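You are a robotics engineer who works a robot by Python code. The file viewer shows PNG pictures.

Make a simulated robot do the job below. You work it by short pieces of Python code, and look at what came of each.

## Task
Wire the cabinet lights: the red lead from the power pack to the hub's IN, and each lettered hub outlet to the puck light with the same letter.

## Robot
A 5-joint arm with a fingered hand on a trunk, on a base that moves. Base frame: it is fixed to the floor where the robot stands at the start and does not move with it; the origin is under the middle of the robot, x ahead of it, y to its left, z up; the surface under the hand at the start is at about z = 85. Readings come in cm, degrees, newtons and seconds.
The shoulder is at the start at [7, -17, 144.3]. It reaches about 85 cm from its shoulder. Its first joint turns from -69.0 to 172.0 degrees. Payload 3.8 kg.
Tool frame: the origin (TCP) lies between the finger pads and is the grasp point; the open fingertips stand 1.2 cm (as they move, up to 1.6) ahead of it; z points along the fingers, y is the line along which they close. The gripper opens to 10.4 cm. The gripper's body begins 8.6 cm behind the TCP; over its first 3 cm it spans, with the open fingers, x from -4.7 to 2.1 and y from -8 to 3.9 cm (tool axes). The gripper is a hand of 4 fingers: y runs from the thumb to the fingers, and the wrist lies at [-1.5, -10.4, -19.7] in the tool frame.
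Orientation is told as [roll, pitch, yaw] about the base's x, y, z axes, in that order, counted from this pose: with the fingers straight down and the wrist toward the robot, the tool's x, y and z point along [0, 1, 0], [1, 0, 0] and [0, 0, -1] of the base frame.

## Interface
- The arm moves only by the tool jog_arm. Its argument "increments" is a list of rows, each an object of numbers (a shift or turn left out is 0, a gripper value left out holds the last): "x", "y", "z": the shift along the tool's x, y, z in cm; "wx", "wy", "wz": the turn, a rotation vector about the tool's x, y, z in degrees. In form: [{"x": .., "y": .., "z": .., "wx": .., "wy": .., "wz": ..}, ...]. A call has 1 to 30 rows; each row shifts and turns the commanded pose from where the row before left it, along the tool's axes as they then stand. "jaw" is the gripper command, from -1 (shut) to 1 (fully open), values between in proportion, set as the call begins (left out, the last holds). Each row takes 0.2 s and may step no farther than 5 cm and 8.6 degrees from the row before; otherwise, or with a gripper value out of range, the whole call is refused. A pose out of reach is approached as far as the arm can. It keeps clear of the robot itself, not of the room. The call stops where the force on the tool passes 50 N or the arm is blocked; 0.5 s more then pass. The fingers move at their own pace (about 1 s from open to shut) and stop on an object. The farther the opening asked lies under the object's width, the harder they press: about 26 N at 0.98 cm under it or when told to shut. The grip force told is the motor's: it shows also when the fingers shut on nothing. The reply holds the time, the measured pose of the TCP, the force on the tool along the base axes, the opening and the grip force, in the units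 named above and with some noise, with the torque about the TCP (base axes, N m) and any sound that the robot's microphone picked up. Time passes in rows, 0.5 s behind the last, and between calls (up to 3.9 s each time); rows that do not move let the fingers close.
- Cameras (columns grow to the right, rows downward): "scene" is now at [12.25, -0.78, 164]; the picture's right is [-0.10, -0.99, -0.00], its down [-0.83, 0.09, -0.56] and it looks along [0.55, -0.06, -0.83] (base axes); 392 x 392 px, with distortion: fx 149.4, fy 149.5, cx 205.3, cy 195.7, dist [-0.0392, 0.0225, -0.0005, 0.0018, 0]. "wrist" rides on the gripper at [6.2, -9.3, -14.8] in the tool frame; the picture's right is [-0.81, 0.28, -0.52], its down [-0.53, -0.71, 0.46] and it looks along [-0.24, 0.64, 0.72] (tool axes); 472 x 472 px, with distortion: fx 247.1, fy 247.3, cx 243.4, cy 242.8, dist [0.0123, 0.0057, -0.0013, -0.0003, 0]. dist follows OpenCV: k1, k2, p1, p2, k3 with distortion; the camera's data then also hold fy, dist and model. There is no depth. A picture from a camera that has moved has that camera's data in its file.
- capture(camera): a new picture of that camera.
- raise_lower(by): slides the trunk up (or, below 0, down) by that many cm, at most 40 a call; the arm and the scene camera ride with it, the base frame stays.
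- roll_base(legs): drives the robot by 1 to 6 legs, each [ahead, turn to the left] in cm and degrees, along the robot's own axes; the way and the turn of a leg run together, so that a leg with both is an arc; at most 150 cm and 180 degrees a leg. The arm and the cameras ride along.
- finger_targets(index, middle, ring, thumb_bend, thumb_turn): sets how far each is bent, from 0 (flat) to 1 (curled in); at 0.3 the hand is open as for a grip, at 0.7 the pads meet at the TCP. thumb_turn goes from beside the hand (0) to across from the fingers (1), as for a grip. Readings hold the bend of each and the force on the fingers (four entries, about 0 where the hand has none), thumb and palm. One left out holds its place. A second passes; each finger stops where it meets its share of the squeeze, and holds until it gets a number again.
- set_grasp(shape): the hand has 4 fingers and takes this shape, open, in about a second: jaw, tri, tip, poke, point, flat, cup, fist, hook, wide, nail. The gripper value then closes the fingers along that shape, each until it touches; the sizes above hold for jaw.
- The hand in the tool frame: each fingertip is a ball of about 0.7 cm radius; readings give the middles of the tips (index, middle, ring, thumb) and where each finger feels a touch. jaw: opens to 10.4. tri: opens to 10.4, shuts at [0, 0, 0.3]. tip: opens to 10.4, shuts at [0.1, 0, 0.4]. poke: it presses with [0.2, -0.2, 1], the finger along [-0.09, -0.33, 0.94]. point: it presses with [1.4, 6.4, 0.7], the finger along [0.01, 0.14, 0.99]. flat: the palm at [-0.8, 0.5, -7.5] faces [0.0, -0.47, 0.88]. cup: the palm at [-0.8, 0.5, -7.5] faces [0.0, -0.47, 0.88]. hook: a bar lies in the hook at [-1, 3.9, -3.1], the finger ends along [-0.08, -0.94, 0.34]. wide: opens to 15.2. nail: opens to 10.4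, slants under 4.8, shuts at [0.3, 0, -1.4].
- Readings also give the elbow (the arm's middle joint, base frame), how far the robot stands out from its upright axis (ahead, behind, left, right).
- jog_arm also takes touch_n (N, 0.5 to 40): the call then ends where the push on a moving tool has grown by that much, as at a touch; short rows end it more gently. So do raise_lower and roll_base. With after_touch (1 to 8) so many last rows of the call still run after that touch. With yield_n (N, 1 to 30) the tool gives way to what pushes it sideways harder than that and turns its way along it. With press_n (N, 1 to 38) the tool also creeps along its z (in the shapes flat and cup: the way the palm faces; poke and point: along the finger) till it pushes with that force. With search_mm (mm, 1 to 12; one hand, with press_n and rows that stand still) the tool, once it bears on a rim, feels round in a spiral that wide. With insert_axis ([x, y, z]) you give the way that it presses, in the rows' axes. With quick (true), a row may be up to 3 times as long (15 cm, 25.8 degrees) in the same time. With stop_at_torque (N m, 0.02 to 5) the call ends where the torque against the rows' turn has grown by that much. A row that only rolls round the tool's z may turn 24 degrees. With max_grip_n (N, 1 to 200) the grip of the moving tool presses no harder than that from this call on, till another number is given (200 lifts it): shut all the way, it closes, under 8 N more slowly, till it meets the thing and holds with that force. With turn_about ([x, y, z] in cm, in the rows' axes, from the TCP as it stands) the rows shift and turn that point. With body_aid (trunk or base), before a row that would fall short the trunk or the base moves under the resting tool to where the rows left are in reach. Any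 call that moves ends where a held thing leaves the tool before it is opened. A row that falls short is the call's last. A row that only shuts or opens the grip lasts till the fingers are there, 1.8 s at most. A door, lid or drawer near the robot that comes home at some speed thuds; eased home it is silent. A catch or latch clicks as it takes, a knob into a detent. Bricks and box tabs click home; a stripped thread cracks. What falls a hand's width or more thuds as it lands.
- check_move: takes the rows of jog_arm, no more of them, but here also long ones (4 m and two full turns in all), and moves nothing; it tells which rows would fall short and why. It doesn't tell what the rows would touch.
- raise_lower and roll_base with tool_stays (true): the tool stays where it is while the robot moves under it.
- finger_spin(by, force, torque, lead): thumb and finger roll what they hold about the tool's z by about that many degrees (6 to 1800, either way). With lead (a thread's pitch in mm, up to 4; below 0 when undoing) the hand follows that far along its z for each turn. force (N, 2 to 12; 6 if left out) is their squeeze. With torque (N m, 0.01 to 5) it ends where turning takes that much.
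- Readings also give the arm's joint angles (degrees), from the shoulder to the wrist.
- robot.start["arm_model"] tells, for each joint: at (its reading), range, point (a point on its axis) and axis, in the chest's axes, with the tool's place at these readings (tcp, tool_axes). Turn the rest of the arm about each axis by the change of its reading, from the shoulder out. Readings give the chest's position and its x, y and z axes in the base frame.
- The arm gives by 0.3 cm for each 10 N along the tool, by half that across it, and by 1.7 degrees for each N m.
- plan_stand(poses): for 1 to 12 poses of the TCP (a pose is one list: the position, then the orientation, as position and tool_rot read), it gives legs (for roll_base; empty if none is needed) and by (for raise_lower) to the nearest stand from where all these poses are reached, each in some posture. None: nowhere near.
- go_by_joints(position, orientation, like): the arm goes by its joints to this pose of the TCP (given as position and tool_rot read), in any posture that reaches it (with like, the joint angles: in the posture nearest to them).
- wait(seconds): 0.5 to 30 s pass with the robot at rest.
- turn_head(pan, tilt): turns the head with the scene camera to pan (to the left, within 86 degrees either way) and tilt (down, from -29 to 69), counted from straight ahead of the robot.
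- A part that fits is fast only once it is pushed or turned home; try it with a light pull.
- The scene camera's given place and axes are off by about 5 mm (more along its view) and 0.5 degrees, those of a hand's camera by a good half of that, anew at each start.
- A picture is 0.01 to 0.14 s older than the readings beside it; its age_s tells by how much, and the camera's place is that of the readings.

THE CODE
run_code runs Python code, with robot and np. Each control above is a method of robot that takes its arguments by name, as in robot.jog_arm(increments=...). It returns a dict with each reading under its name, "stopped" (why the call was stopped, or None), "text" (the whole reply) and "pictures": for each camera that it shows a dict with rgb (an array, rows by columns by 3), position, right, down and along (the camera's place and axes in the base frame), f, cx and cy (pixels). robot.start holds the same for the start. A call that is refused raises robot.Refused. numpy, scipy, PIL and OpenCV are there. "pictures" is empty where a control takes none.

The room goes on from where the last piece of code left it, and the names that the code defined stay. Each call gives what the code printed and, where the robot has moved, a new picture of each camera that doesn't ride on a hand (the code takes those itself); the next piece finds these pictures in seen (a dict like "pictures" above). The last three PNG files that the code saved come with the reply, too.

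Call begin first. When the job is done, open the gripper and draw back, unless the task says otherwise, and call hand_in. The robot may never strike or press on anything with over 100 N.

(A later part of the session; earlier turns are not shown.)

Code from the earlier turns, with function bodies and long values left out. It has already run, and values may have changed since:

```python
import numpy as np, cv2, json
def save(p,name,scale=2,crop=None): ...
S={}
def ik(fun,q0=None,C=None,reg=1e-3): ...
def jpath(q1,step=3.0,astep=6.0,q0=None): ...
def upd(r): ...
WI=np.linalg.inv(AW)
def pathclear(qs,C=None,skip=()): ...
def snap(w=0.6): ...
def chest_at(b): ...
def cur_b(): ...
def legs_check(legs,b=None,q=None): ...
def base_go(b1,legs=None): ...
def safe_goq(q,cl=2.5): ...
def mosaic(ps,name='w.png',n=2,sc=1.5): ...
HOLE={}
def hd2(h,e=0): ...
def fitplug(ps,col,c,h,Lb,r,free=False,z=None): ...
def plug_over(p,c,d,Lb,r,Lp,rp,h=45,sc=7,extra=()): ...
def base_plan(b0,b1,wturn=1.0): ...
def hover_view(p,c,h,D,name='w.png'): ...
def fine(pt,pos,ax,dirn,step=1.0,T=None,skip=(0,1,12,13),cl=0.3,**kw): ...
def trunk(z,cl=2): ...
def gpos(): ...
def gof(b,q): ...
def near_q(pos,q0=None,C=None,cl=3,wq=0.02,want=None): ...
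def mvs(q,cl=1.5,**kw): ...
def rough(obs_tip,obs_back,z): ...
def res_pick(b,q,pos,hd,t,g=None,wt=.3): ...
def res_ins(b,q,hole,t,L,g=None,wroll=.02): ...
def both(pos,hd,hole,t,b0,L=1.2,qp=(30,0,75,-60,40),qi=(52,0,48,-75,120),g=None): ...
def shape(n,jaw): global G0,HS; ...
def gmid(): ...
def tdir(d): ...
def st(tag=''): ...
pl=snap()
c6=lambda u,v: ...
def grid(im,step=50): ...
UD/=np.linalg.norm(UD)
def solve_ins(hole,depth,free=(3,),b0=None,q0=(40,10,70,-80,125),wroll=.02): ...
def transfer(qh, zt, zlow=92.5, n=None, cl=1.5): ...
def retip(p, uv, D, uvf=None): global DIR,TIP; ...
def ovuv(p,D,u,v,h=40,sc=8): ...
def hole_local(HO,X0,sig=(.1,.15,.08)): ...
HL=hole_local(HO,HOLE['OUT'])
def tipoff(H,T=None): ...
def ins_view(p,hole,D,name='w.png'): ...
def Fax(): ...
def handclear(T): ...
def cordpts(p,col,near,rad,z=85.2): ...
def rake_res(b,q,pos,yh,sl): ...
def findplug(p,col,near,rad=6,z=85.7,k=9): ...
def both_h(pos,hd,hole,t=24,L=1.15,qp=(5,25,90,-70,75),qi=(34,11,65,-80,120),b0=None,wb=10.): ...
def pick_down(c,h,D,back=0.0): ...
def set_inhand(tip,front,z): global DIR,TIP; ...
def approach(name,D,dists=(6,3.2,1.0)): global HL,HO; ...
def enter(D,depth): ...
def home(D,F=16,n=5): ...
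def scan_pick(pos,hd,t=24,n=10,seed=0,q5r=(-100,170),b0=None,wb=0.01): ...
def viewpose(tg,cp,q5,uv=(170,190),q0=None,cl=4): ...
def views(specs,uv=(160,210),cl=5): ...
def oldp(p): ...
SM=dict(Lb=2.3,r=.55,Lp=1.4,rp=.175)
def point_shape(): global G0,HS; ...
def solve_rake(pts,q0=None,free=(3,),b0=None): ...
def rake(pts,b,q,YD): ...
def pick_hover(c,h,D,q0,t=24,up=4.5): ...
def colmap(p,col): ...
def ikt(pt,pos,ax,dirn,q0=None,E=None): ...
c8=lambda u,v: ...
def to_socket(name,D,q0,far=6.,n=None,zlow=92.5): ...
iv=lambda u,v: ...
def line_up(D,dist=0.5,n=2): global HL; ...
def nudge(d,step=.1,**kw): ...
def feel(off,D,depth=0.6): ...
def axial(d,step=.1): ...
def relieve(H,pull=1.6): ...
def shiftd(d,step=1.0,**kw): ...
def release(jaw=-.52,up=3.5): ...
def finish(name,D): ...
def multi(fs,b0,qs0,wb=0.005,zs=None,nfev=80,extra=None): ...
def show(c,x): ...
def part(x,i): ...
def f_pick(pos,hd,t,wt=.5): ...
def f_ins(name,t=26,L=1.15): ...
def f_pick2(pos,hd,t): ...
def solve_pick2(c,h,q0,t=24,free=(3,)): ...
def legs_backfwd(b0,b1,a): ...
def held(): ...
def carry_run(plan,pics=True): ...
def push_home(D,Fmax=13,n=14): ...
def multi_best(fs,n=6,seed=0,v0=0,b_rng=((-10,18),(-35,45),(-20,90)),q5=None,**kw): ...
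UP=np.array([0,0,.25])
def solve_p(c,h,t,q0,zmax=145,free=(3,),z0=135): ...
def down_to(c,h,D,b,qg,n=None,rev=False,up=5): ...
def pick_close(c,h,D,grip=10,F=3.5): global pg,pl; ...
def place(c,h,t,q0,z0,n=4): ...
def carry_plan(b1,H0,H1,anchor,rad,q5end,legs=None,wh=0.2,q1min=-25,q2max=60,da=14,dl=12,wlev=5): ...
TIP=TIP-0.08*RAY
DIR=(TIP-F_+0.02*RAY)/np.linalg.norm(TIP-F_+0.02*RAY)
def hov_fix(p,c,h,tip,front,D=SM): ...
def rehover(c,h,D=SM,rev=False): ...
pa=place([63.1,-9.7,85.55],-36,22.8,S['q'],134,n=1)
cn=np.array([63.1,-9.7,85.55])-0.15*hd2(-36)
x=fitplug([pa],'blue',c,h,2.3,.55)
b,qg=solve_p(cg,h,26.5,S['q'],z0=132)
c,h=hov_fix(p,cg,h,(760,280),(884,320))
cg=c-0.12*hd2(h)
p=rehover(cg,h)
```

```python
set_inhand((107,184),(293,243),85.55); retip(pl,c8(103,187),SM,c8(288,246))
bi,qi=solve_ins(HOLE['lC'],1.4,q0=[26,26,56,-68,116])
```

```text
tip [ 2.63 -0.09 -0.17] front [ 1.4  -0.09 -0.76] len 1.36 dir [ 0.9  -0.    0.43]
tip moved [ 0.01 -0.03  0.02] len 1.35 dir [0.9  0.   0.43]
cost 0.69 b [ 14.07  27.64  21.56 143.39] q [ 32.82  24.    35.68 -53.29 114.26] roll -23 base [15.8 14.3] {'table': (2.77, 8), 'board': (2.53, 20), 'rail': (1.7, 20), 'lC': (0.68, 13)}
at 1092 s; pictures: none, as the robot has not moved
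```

```python
def to_socket2(name,D,q0,zt,far=6.,n=None,zlow=92.5):
    H=HOLE[name]; b0=cur_b(); b0[3]=zt; bi,qi=solve_ins(H,D['Lp'],free=(),b0=b0,q0=q0)
    qh,e=ik(lambda T:np.r_[(WI@T@np.r_[TIP,1])[:3]-H+far*UD-[0,0,2.5],20*((WI@T)[:3,:3]@DIR-UD)],qi,chest_at(bi)); assert e<.3,(e,qh)
    if gpos()[2]<90.5: trunk(min(148.3,cur_b()[3]+91.5-gpos()[2]))
    transfer(qh,bi[3],n=n,zlow=zlow)
to_socket2('lC',SM,[26,26,56,-68,116],139,n=4)
p=approach('lC',SM,(5.5,3,1.1))
```

```text
cost 0.70 b [ 14.07  27.64  21.56 139.  ] q [ 28.44  25.56  51.75 -65.68 114.85] roll -20 base [15.8 14.3] {'table': (2.87, 8), 'board': (2.52, 20), 'rail': (1.7, 20), 'lC': (0.7, 13)}
[66.7 -6.2 92.3] 3.6 0.7
[70.7 -2.8 92.4] 3.6 0.7
[74.6  0.8 92.7] 3.6 0.7
[78.   4.6 91.4] 3.5 0.7
fine err [0.08 0.12 0.2 ] ang 0.22 F [-0.08  0.59  0.5 ] cz 138.95
5.5 [-0.98 -0.28] [-5.47  0.14  0.22]
fine err [-0.02 -0.02 -0.15] ang 0.37 F [-0.37 -0.25 -0.3 ] cz 138.95
3 [-1.38  0.11] [-3.04 -0.08 -0.13]
fine err [ 0.02  0.02 -0.06] ang 0.05 F [ 0.13 -0.18 -0.6 ] cz 138.95
1.1 [0.19 0.33] [-1.13  0.02 -0.04]
hole [86.83  4.76 89.03] [0.03 0.03 0.04] [ 0.37  0.53  1.12 -0.04 -1.37 -0.37  0.28  0.19  0.51]
 t 1104.7 open 0.68 ff [3.5, 0.1, 0.0, 0.0, 3.4, 0.1] touch [[0.35, 0.4, -1.27], None, None, [0.32, -0.69, -1.26]] tips [0.36, 0.91, -1.48] [0.28, -1.32, -1.48] F [ 0.02 -0.1  -0.13]
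at 1105 s; pictures: scene, w.png
```

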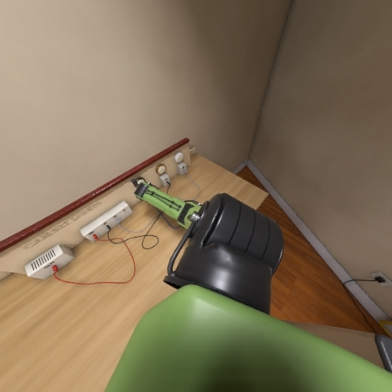

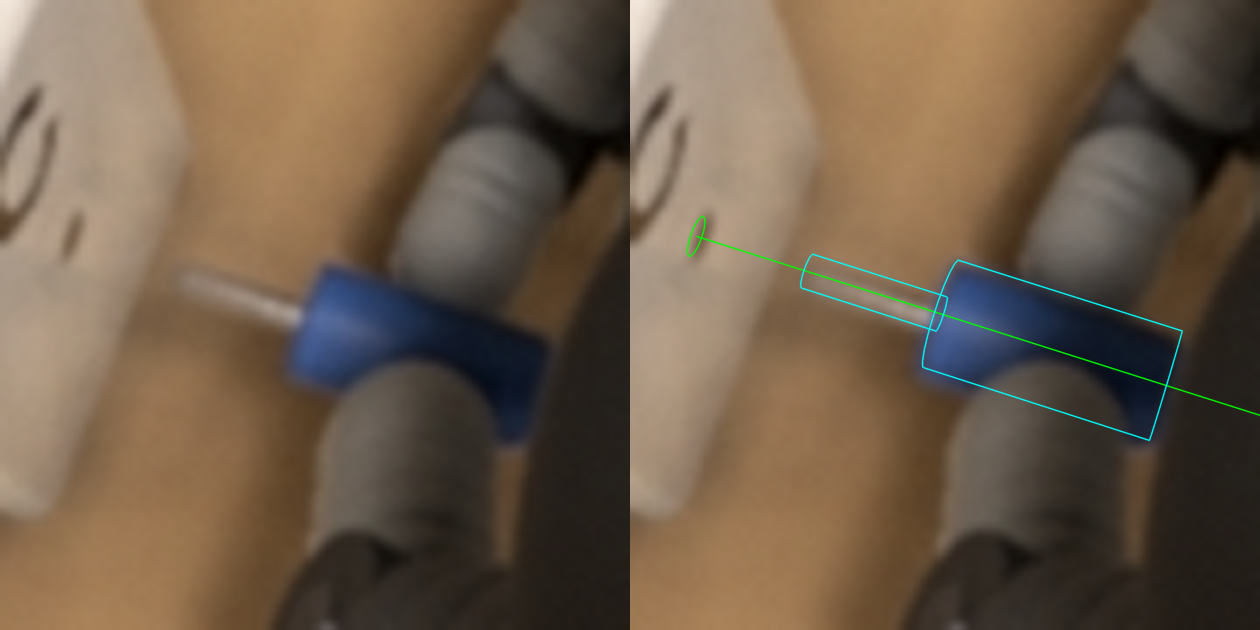

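```python
retip(p,iv(174,276),SM,iv(303,320)); p,off=line_up(SM,dist=.55); print(off,tipoff(HL),S['q'])
```

```text
tip moved [-0.   -0.05  0.03] len 1.36 dir [0.91 0.02 0.42]
fine err [-0.05 -0.07  0.03] ang 0.25 F [-0.23  0.98 -0.8 ] cz 138.95
seen [-0.14  0.95] tip-hole [-0.6  -0.12  0.07]
fine err [-0.01 -0.03  0.  ] ang 0.23 F [-0.09 -0.11  0.4 ] cz 138.95
seen [0.02 0.43] tip-hole [-0.5  -0.01  0.01]
[-0.5  -0.01  0.01] [-0.51  0.01  0.  ] [ 23.5  26.1  59.7 -68.9 115.2]
at 1107 s; pictures: scene, w.png
```

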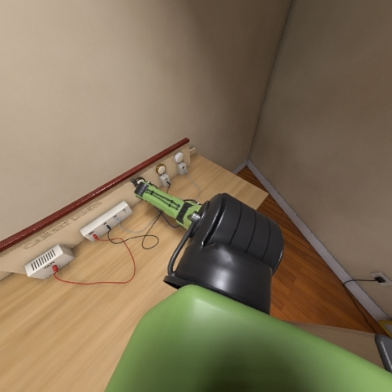

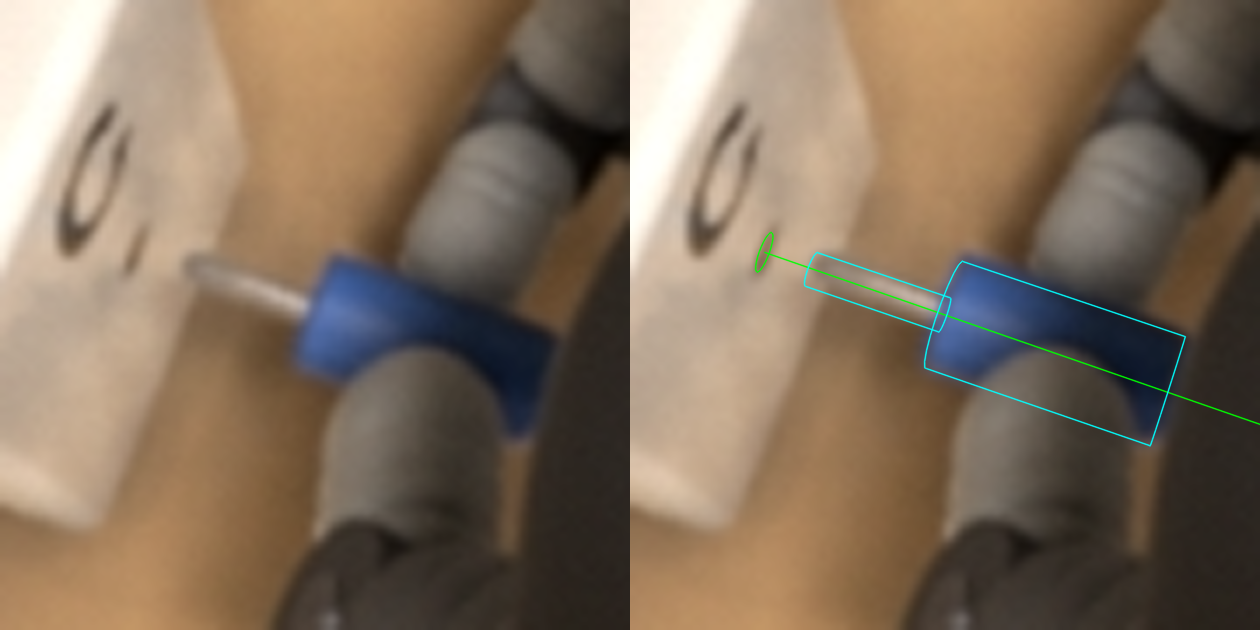

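```python
p=feel(off,SM)
```

```text
>> stopped in row 11: the force on the tool changed by as much as was asked; the commanded pose now lies on the row's line, as far along as the tool got
STOPPED stopped in row 11: the force on the tool changed by as much as was asked; the commanded pose now lies on the row's line, as far along as the tool got
 t 1111.2 open 0.58 ff [6.5, 0.0, 0.1, 0.0, 6.2, 0.1] touch [[0.27, 0.36, -1.17], None, None, [0.19, -0.69, -1.24]] tips [0.39, 0.9, -1.39] [0.31, -1.28, -1.48] F [-0.12  0.41 -0.13]
advance [0.42 0.02 0.  ]
at 1111 s; pictures: scene, w.png
```

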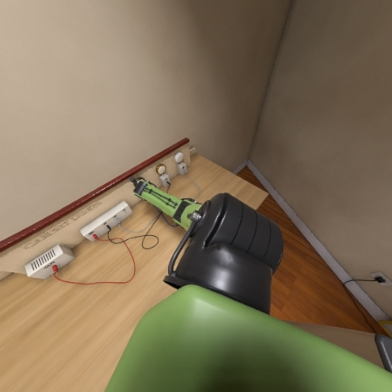

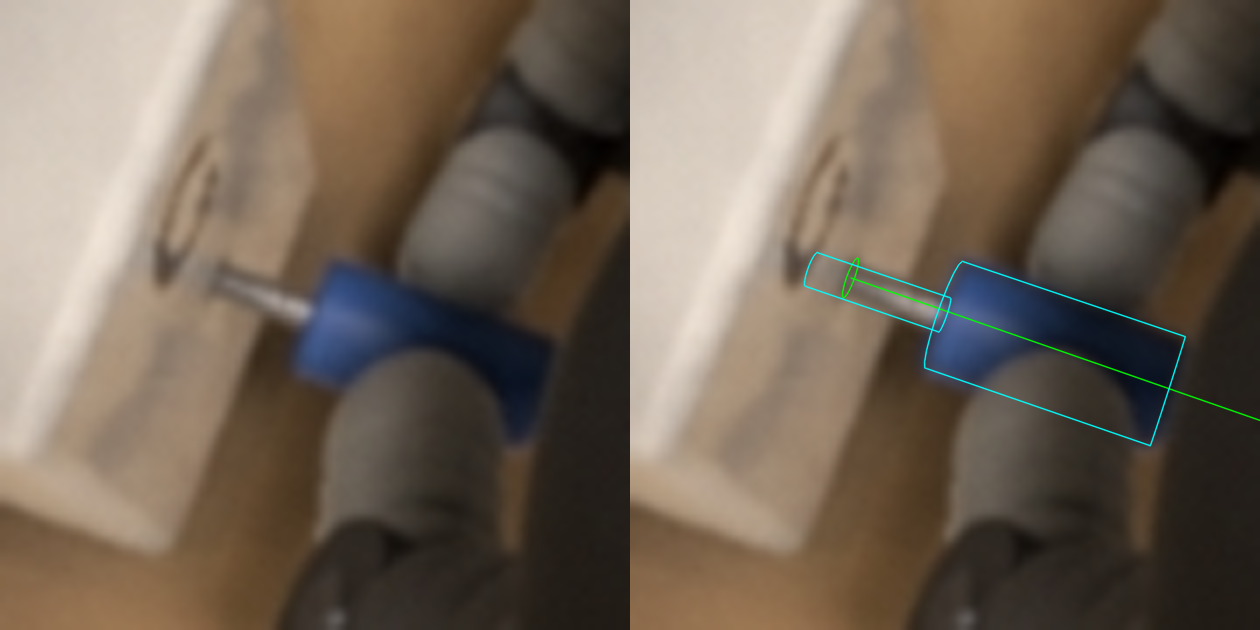

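```python
print(push_home(SM)); print(S['q'])
```

```text
tip [ 0.41  0.07 -0.18] F [-3.37  0.36 -0.26] open 0.49 21.3 [[0.27, 0.43, -1.01], [0.45, -0.73, -1.07]]
tip [ 0.48  0.13 -0.2 ] F [-5.68  0.29 -0.6 ] open 0.48 24.5 [[0.37, 0.38, -1.05], [0.48, -0.72, -1.11]]
tip [ 0.66  0.1  -0.07] F [-6.04 -0.35 -1.28] open 0.49 25.5 [[0.31, 0.39, -0.94], [0.48, -0.61, -1.09]]
tip [ 0.74  0.06 -0.  ] F [-8.79  0.08 -0.91] open 0.49 26.3 [[0.38, 0.42, -0.95], [0.36, -0.64, -1.1]]
tip [ 0.79  0.13 -0.18] F [-10.73  -0.01   0.51] open 0.5 26.1 [[0.32, 0.56, -1.16], [0.37, -0.64, -1.09]]
tip [ 0.91  0.12 -0.19] F [-12.98   0.73   2.19] open 0.52 25.9 [[0.4, 0.46, -1.09], [0.4, -0.65, -1.21]]
tip [ 0.96  0.11 -0.15] F [-14.24   0.2    1.69] open 0.52 26.4 [[0.42, 0.57, -1.14], [0.43, -0.68, -1.14]]
tip [ 0.92  0.09 -0.11] F [-15.58   1.19   1.52] open 0.52 25.7 [[0.42, 0.39, -1.12], [0.4, -0.65, -1.26]]
tip [ 1.11  0.13 -0.14] F [-15.86   0.24   1.66] open 0.53 26.7 [[0.35, 0.42, -1.09], [0.36, -0.75, -1.21]]
tip [ 1.22  0.08 -0.03] F [-16.98   0.13   1.58] open 0.5 26.5 [[0.33, 0.54, -1.12], [0.2, -0.71, -1.18]]
tip [ 1.23  0.09 -0.01] F [-17.97   0.2    1.67] open 0.49 27.0 [[0.35, 0.58, -0.96], [0.19, -0.69, -1.21]]
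False
[ 29.1  25.5  50.6 -65.1 113.5]
at 1123 s; pictures: scene, w.png
```

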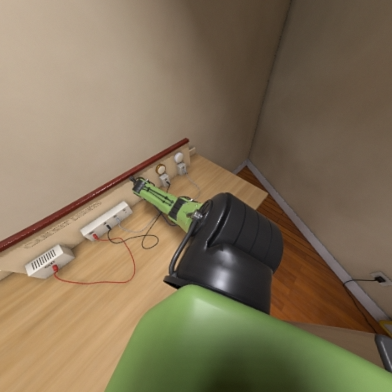

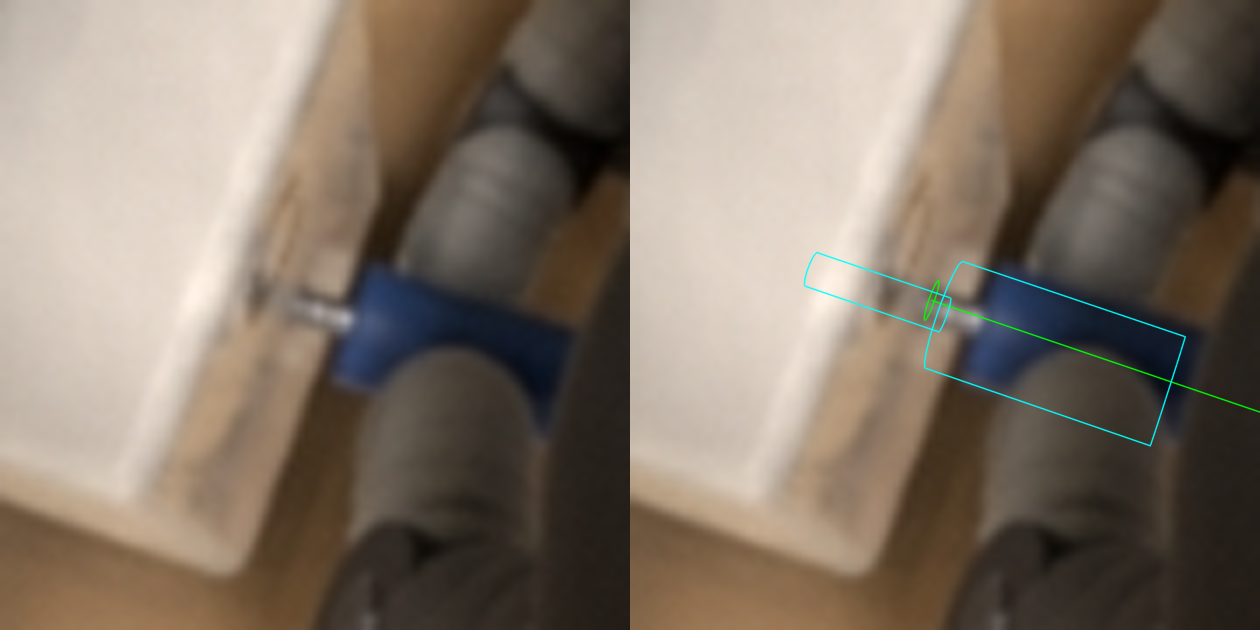

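```python
r=S['r']; print(r['text'])
for i in range(8):
    f=Fax(); print('F %.1f'%f,tipoff(HL))
    if f>-2: break
    axial(-float(np.clip((-0.5-f)*0.025,0.05,0.3)))
p=snap(); st(); ins_view(p,HL,SM); print(p['T'][:3,:3]@DIR)
```

```text
t: 1122.8
position: [85.66, -6.32, 87.71]
tool_rot: [25.4, 20.1, -96.8]
ft_force: [-17.7, 3.0, 2.2]
mean force: [-17.51, 2.61, 1.63]
torque: [-0.04, -0.1, -0.1]
opening: 0.49
finger_force: 26.0
shape: nail
bend: [0.75, 1.0, 1.0, 0.5, 1.0]
finger forces: [27.1, 0.1, 0.0, 0.0, 26.8, 0.0]
fingertips: [[0.36, 0.88, -1.27], [-0.85, -0.23, -5.87], [-2.52, -0.39, -6.51], [0.09, -1.12, -1.67]]
touch: [[0.37, 0.46, -0.94], -, -, [0.19, -0.69, -1.28]]
joint angles: [29.1, 25.5, 0.0, 50.6, 0.0, -65.1, 113.5]
elbow: [48.91, 0.85, 113.23]
trunk travel left (down, up): [-84.1, 9.9]
robot x, y, heading: [17.63, 25.44, 13.8]
stands out: [60.2, 27.2, 30.9, 53.0]
chest position: [17.14, 25.54, 138.98]
chest axes: [[0.9706, 0.2406, 0.0029], [-0.2406, 0.9706, -0.0011], [-0.0031, 0.0004, 1.0]]
head pan, tilt: [-70.1, 51.9]
F -17.7 [ 1.23  0.08 -0.01]
F -13.5 [ 1.18  0.05 -0.03]
F -7.6 [ 1.18 -0.01 -0.08]
F -4.5 [ 1.17  0.02 -0.06]
F -2.8 [ 1.08  0.11 -0.12]
F -1.1 [ 1.12  0.13 -0.04]
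 t 1129.0 open 0.4 ff [27.4, 0.0, 0.0, 0.1, 22.4, 0.0] touch [[0.39, 0.4, -1.01], None, None, [0.26, -0.57, -1.21]] tips [0.36, 0.88, -1.27] [0.08, -1.05, -1.53] F [-1.08 -2.33 -0.96]
[ 1. -0. -0.]
at 1129 s; pictures: scene, w.png
```

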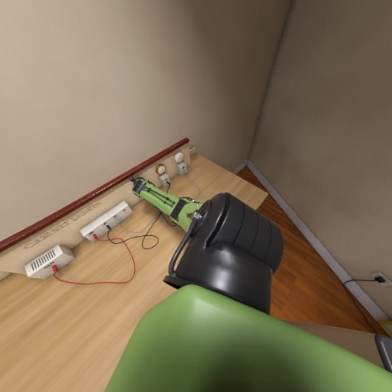

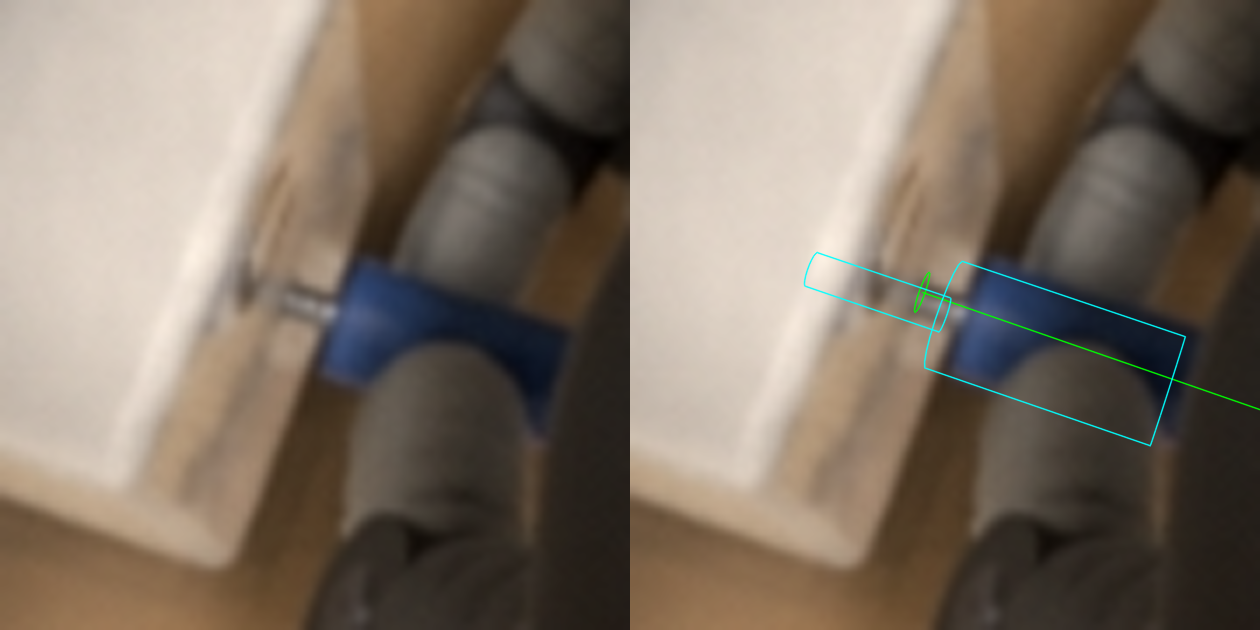

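```python
r=upd(robot.jog_arm(increments=[{},{}],jaw=-.62)); p=snap(); st('open'); ins_view(p,HL,SM); pA=p; print(tipoff(HL))
```

```text
open t 1131.2 open 2.05 ff [0.0, 0.0, 0.0, 0.0, 0.0, 0.0] touch None tips [0.31, 1.82, -1.4] [0.25, -1.84, -1.49] F [-0.05 -0.01  0.06]
[ 1.1   0.11 -0.02]
at 1131 s; pictures: scene, w.png
```

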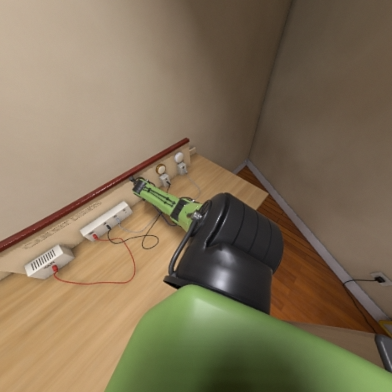

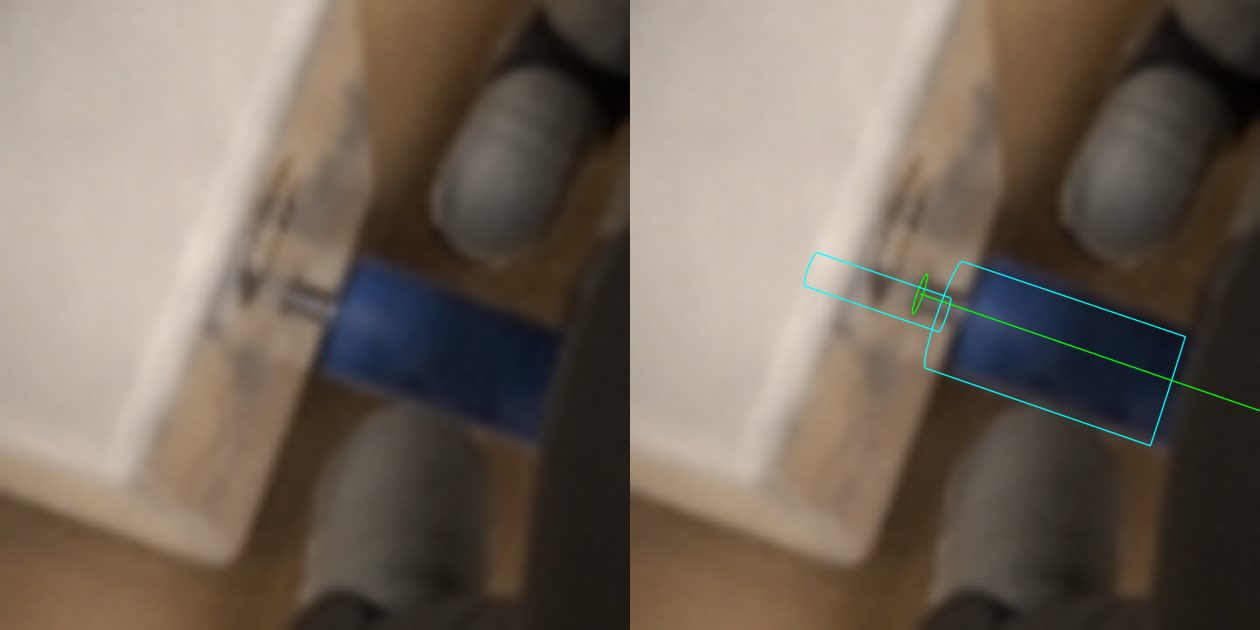

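```python
fine(TIP,HL+np.array([0.42,0.05,-0.03]),DIR,UD,step=.25,cl=.1)
upd(robot.jog_arm(increments=[{},{},{}],jaw=-1,max_grip_n=8)); p=snap(); st('light'); print(tipoff(HL))
upd(robot.jog_arm(increments=[{},{}],jaw=-1,max_grip_n=200)); p=snap(1.0); st('full'); print(tipoff(HL),S['r']['torque']); ins_view(p,HL,SM)
```

```text
fine err [-0.09  0.13 -0.01] ang 0.18 F [ 1.24 -0.24 -0.1 ] cz 138.77
light t 1134.6 open 0.7 ff [6.7, 0.1, 0.1, 0.0, 6.0, 0.0] touch [[0.34, 0.36, -1.19], None, None, [0.25, -0.71, -1.43]] tips [0.41, 0.89, -1.4] [0.18, -1.27, -1.56] F [ 0.15 -0.33  0.01]
[ 0.34  0.22 -0.1 ]
full t 1136.5 open 0.45 ff [23.8, 0.0, 0.0, 0.1, 22.4, 0.0] touch [[0.41, 0.35, -0.96], None, None, [0.37, -0.76, -1.26]] tips [0.37, 0.83, -1.32] [0.23, -1.23, -1.63] F [-1.02 -0.92  0.1 ]
[ 0.41  0.15 -0.04] [0.01, -0.01, -0.04]
at 1137 s; pictures: scene, w.png
```

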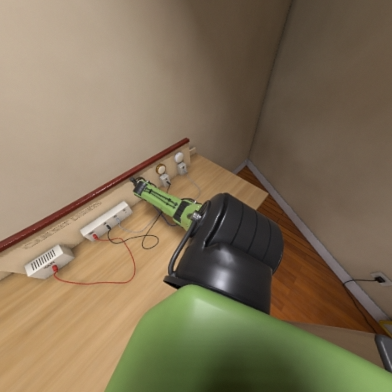

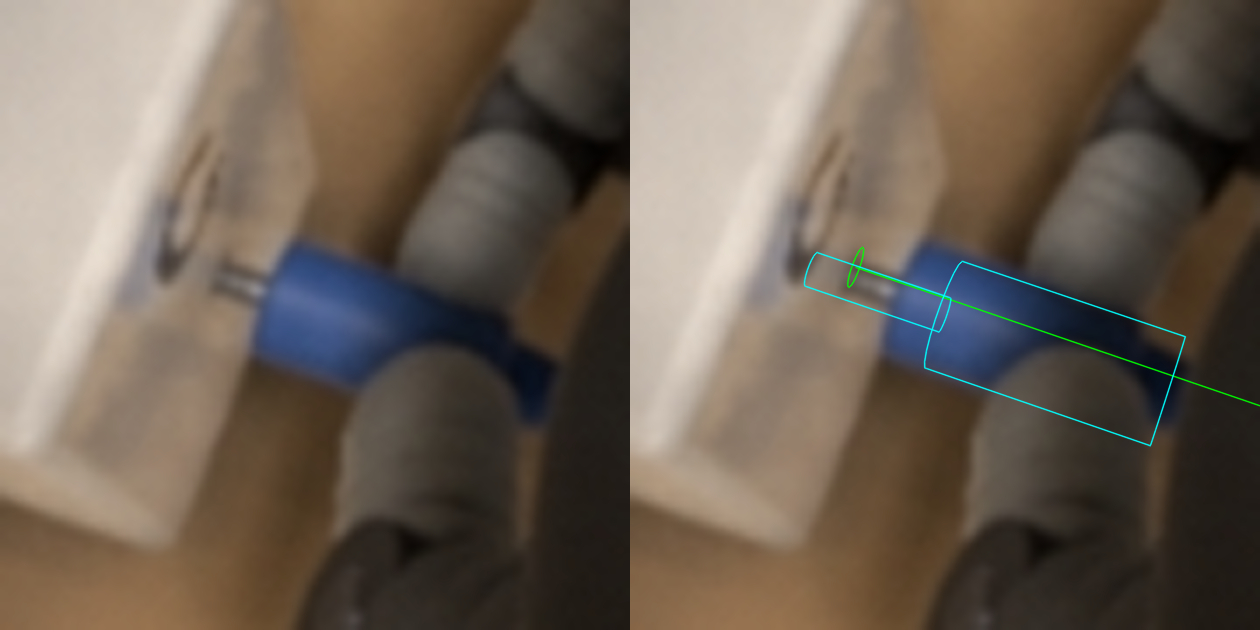

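```python
TIP=TIP+0.46*DIR; print(tipoff(HL)); print(push_home(SM,Fmax=18)); print(S['q'],S['r']['torque'])
```

```text
[ 0.87  0.15 -0.04]
tip [ 0.81  0.04 -0.03] F [-4.35 -0.92  0.89] open 0.42 23.7 [[0.39, 0.38, -0.96], [0.25, -0.71, -1.11]]
tip [0.87 0.01 0.05] F [-7.71  0.05 -0.11] open 0.42 25.0 [[0.33, 0.37, -0.98], [0.35, -0.72, -1.16]]
tip [0.91 0.08 0.02] F [-10.17  -0.24   0.12] open 0.42 25.2 [[0.38, 0.43, -0.97], [0.25, -0.75, -1.01]]
tip [ 0.97  0.04 -0.05] F [-12.53  -0.08   0.14] open 0.42 25.1 [[0.35, 0.4, -1.04], [0.29, -0.77, -1.18]]
tip [ 1.01  0.07 -0.04] F [-14.25  -0.03   1.03] open 0.42 25.6 [[0.41, 0.42, -1.03], [0.31, -0.7, -1.19]]
tip [1.09 0.07 0.02] F [-15.14  -0.36   0.89] open 0.43 25.6 [[0.38, 0.42, -1.04], [0.19, -0.69, -1.2]]
tip [ 1.11  0.02 -0.03] F [-17.12  -0.1    2.05] open 0.47 25.8 [[0.35, 0.42, -1.02], [0.24, -0.72, -1.16]]
tip [ 1.19 -0.03 -0.04] F [-17.24   0.51   1.85] open 0.48 26.6 [[0.42, 0.42, -1.08], [0.25, -0.71, -1.16]]
tip [ 1.22  0.   -0.11] F [-18.57   1.69   1.94] open 0.46 26.3 [[0.41, 0.44, -1.17], [0.15, -0.78, -1.18]]
  >> heard: snap
tip [ 1.67  0.01 -0.07] F [-14.39   0.65   1.21] open 0.46 26.3 [[0.33, 0.44, -1.14], [0.22, -0.71, -1.19]]
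tip [ 1.67 -0.02 -0.11] F [-15.92   1.35   1.05] open 0.45 26.4 [[0.37, 0.38, -1.13], [0.15, -0.66, -1.23]]
tip [ 1.72 -0.03 -0.06] F [-18.3    1.79  -0.1 ] open 0.45 26.2 [[0.42, 0.39, -1.08], [0.21, -0.68, -1.24]]
True
[ 29.4  25.6  50.3 -65.3 113.3] [-0.06, -0.14, -0.08]
at 1149 s; pictures: scene, w.png
```

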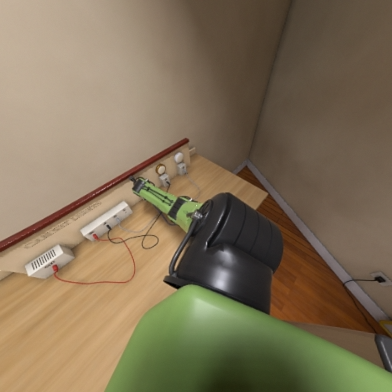

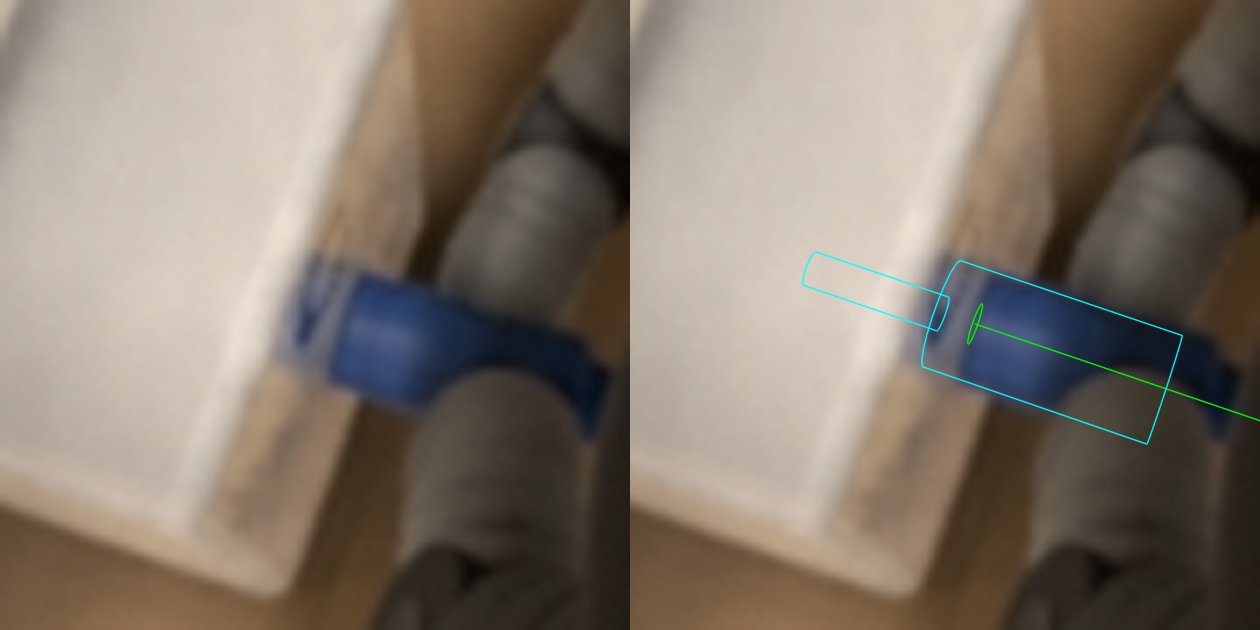

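```python
p=finish('lC',SM)
```

```text
F -18.3 [ 1.74 -0.01 -0.03] | F -13.9 [ 1.7  -0.   -0.07] | F -6.3 [ 1.62 -0.04 -0.06] | F -2.9 [ 1.64  0.02 -0.01] | F -1.8 [ 1.62  0.04 -0.02] | F 0.2 [1.63 0.02 0.09] | F 2.5 [1.62 0.02 0.07] | F 2.2 [ 1.59 -0.    0.04]
open t 1159.1 open 2.17 ff [0.1, 0.1, 0.0, 0.1, 0.0, 0.0] touch None tips [0.25, 1.75, -1.26] [0.21, -1.88, -1.48] F [ 0.52 -0.49 -0.14]
fine err [-0.03 -0.16 -0.03] ang 0.12 F [ 0.29 -0.67 -0.3 ] cz 138.78
away t 1161.1 open 2.15 ff [0.0, 0.1, 0.0, 0.0, 0.0, 0.1] touch None tips [0.25, 1.75, -1.26] [0.21, -1.88, -1.48] F [ 0.29 -0.67 -0.3 ]
fine err [0.03 0.2  0.04] ang 0.12 F [0.36 0.35 0.8 ] cz 138.78
at 1164 s; pictures: scene, w.png
```

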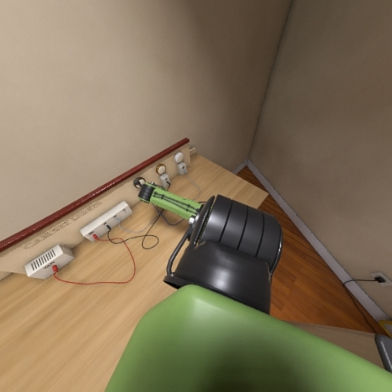

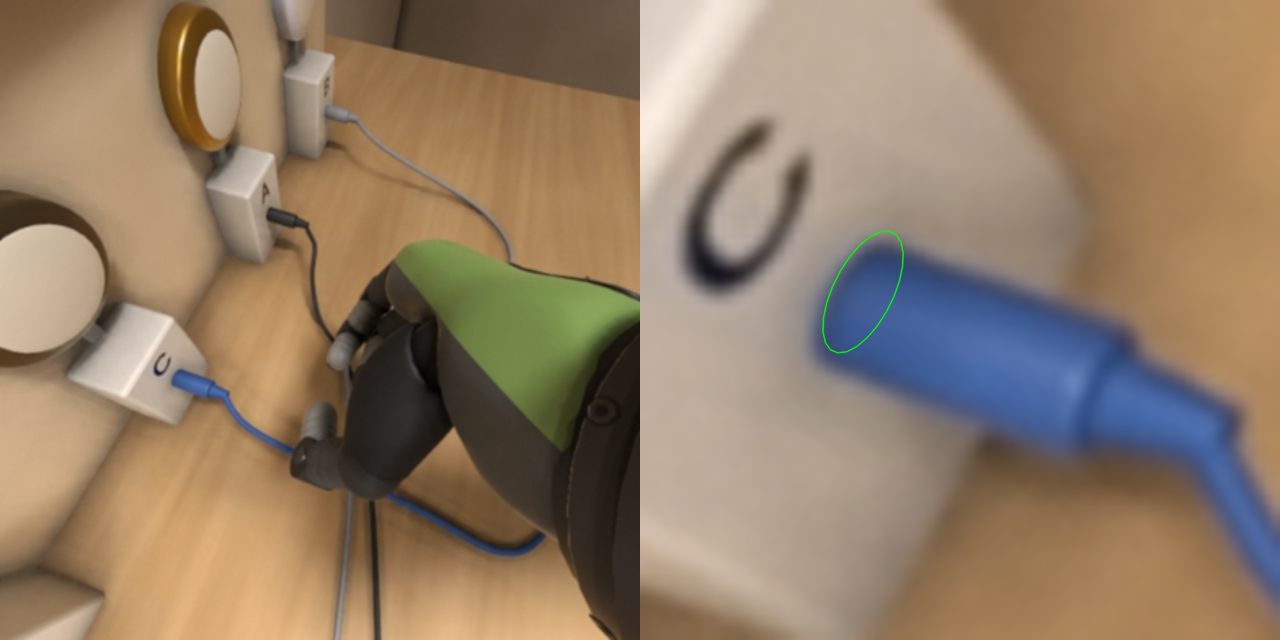

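```python
mvs(near_q(gpos()+[-6,-2,5],cl=4),cl=1.5); trunk(144)
tg=np.array([58,-11,85.5])
V=views([(tg,tg+[2,10,25],125),(tg,tg+[-6,10,24],80)],uv=(170,200))
```

```text
[ -19.29   32.4   106.96 -108.78  125.  ] [ 59.14   5.24 106.3 ] (7.34, 8.9)
[-31.    44.54 110.94 -96.86  80.  ] [ 53.16   4.72 104.47] (7.38, 8.9)
at 1171 s; pictures: scene, w.png
```

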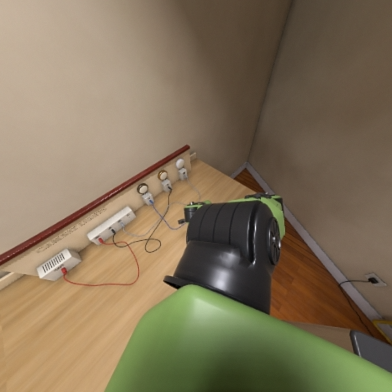

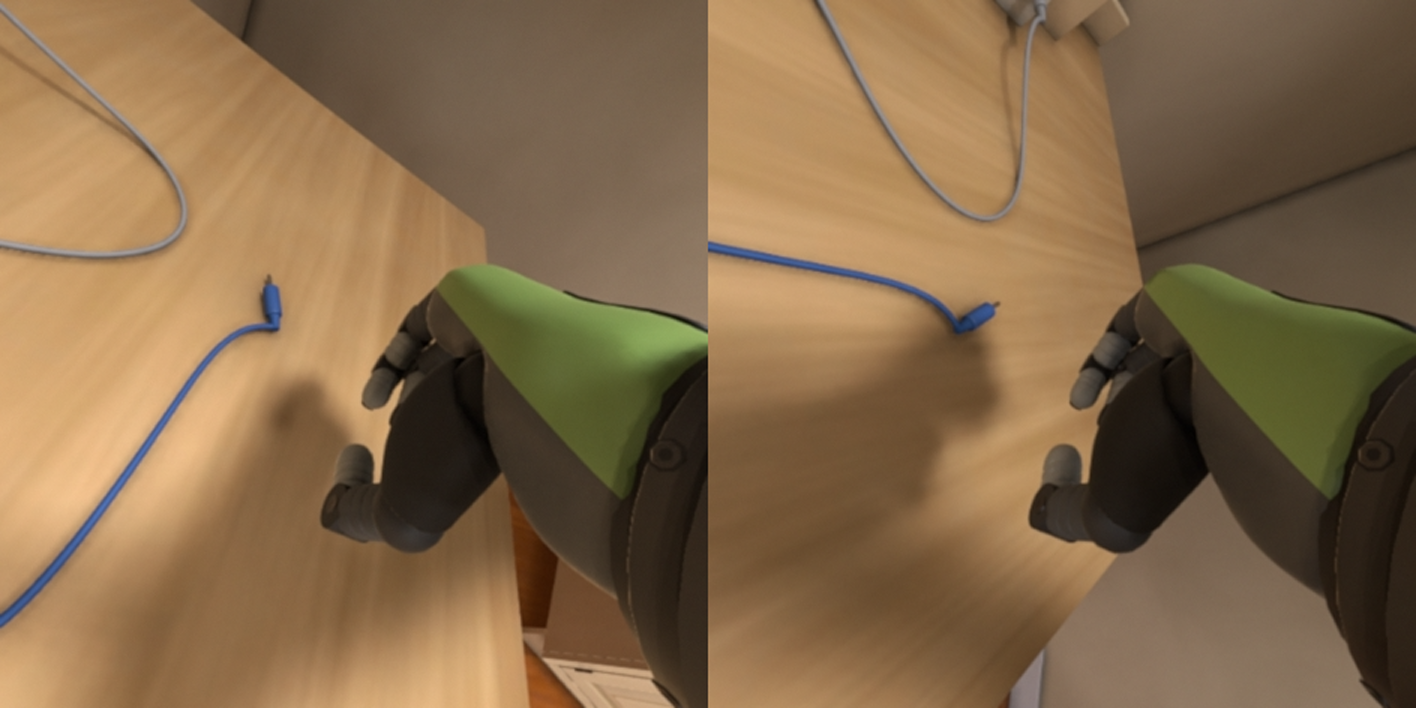

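```python
c1=findplug(V[0],'blue',[57.2,-14],3); x=fitplug(V,'blue',[*c1[:2],85.55],-62,2.3,.55); print(x); B2=x[:4].copy()
mosaic([plug_over(k,x[:3],hd2(x[3]),2.3,.55,1.4,.175) for k in V],'w.png',2,.8)
solve_p(B2[:3],B2[3],25.5,[6,34,72,-100,165],z0=137)
for b0 in (cur_b()[:3],[14,30,15],[12,36,15]):
    cst,X=multi([f_pick(x[:3]+UP,x[3],26),f_ins('hC',L=1.35)],b0,[[5,37,70,-100,160],[29,20,60,-70,116]],zs=[137,137.7],wb=0.03); show(cst,X)
```

```text
[ 57.61 -13.97  85.55 -66.72   2.3    0.55]
cost 6.76 b [ 14.02  27.54  21.56 147.02] q [ 13.24  29.65  37.23 -86.94 167.6 ] roll 2 base [15.9 14.3] {'table': (0.65, 13)}
yaw,roll [0.99 2.05] t 21.370591415552582
cost 0.14 b [ 10.68  31.9   19.27 140.66] q [ 13.79  34.67  46.83 -93.84 166.  ] roll 0 base [14.  18.3] {'table': (0.5, 8)}
cost 0.14 b [ 10.68  31.9   19.27 136.32] q [ 37.58  15.72  48.02 -67.94 116.31] roll -31 base [14.  18.3] {'table': (2.24, 8), 'rail': (2.82, 20), 'hub': (0.79, 1), 'plughB': (2.17, 13)}
cost 0.13 b [ 13.8   31.93  15.39 138.93] q [   8.21   33.94   61.21 -101.45  166.  ] roll 0 base [12.3 16.2] {'table': (0.5, 8)}
cost 0.13 b [ 13.8   31.93  15.39 135.4 ] q [ 32.76  12.28  59.82 -74.02 115.48] roll -33 base [12.3 16.2] {'table': (2.16, 8), 'rail': (2.82, 20), 'hub': (0.79, 1), 'plughB': (2.28, 13)}
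cost 0.12 b [ 12.36  37.17  15.11 138.38] q [ 14.18  37.29  48.6  -93.55 160.98] roll 0 base [ 8.8 17.7] {'table': (0.5, 8)}
cost 0.12 b [ 12.36  37.17  15.11 135.18] q [ 35.37  16.14  54.09 -71.23 112.19] roll -29 base [ 8.8 17.7] {'table': (2.33, 8), 'rail': (2.82, 20), 'hub': (0.79, 1), 'plughB': (2.05, 13)}
at 1171 s; pictures: w.png
```

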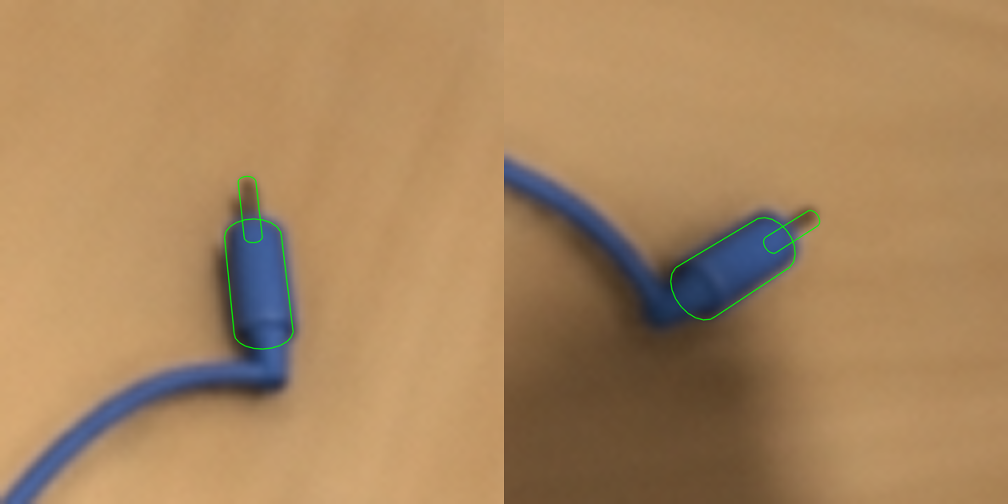

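```python
cst,X=multi([f_pick(x[:3]+UP,x[3],26),f_ins('hC',L=1.35)],[13.5,34,13],[[5,37,70,-100,160],[29,20,60,-70,116]],zs=[137,137.7],wb=0.1); show(cst,X)
q=np.array([8,15,118,-90,110.]); mvs(near_q(gpos()+[0,0,5],cl=6),cl=2); safe_goq(q); trunk(145)
legs=base_plan(cur_b(),X[:3]); print(np.round(legs,1),legs_check(legs)); base_go(None,legs=legs)
c=B2[:3].copy(); h=B2[3]; cg=c-0.25*hd2(h)
b,qg=solve_p(cg,h,26,X[4:9],z0=138)
```

```text
cost 0.12 b [ 13.51  34.16  13.06 135.74] q [   9.81   35.95   64.61 -104.85  162.33] roll 0 base [10.6 17.1] {'table': (0.5, 8)}
cost 0.12 b [ 13.51  34.16  13.06 132.87] q [ 34.63  12.18  61.74 -77.43 112.74] roll -32 base [10.6 17.1] {'table': (2.18, 8), 'rail': (2.82, 20), 'hub': (0.79, 1), 'plughB': (2.24, 13)}
[[-16.    0. ]
 [  0.   19. ]
 [ 18.9   0. ]
 [  0.  -27.5]
 [  0.    0. ]] (array([10.57, 10.14, 14.11]), array([ 13.51,  34.16,  13.06, 144.91]))
legs [[-16.0, 0.0], [0.0, 19.0], [18.9, 0.0], [0.0, -27.5]] clear [10.57 10.14 14.11]
b [ 13.31  33.9   13.22 144.85] None
cost 0.05 b [ 13.31  33.9   13.22 135.91] q [   9.92   35.59   64.6  -105.09  162.43] roll 0 base [10.9 17.3] {'table': (0.52, 8)}
yaw,roll [-0.    0.03] t 25.40632731505818
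at 1180 s; pictures: scene
```

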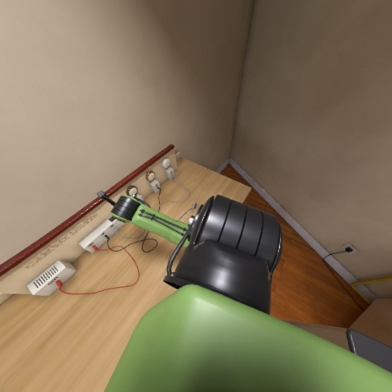

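```python
print(pathclear(jpath(qg)),gof(cur_b(),qg)); safe_goq(qg)
p=down_to(cg,h,SM,b,qg,n=1,up=4)
```

```text
(8.85, 8.9) [ 57.51 -13.74  94.75]
[ 57.5 -13.8  89.9] 0.0 2.15
over [-0.09  0.01  2.1 ]
over [-0.08  0.08  0.78] yaw 0.1 t 25.4 roll 0.1
at 1187 s; pictures: scene, w.png
```

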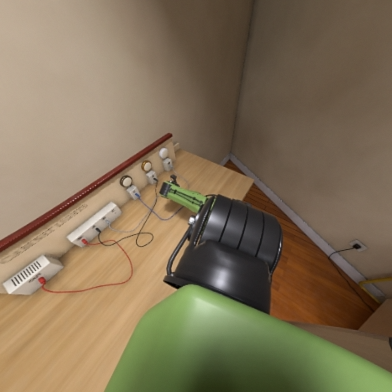

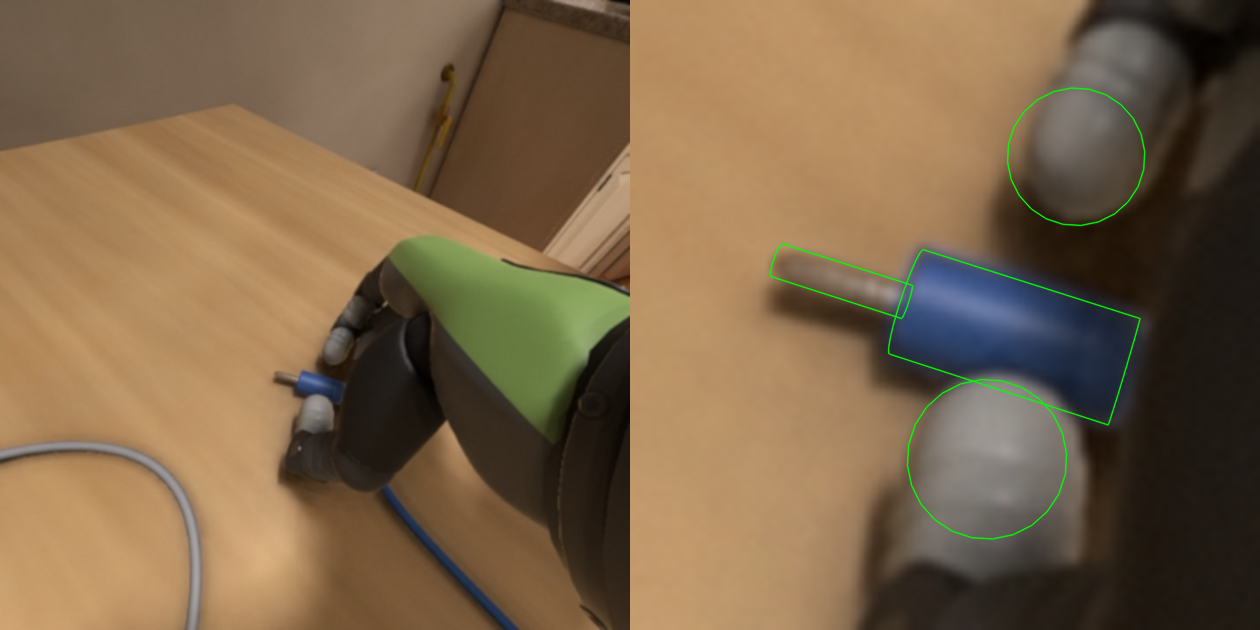

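```python
pick_close(cg-0.1*hd2(h),h,SM)
```

```text
down t 1187.7 open 2.15 ff [0.0, 0.1, 0.1, 0.1, 0.2, 0.0] touch [None, None, None, [-0.13, -2.09, -0.73]] tips [0.25, 1.75, -1.26] [0.21, -1.88, -1.48] F [-0.8  -0.81  1.2 ]
height 0.27345800246958163
shut t 1189.7 open 0.86 ff [5.5, 0.0, 0.0, 0.0, 3.5, 0.0] touch [[0.1, 0.68, -1.19], None, None, [0.21, -0.76, -1.44]] tips [0.36, 0.99, -1.39] [0.36, -1.28, -1.65] F [-0.43 -0.09  2.78]
[ 0.08 -0.1   0.32]
lifted t 1193.2 open 0.58 ff [3.9, 0.0, 0.1, 0.0, 4.1, 0.0] touch [[0.26, 0.42, -1.21], None, None, [0.19, -0.64, -1.34]] tips [0.42, 0.93, -1.34] [0.3, -1.3, -1.57] F [-0.08  0.11 -0.39]
at 1193 s; pictures: scene, w.png
```

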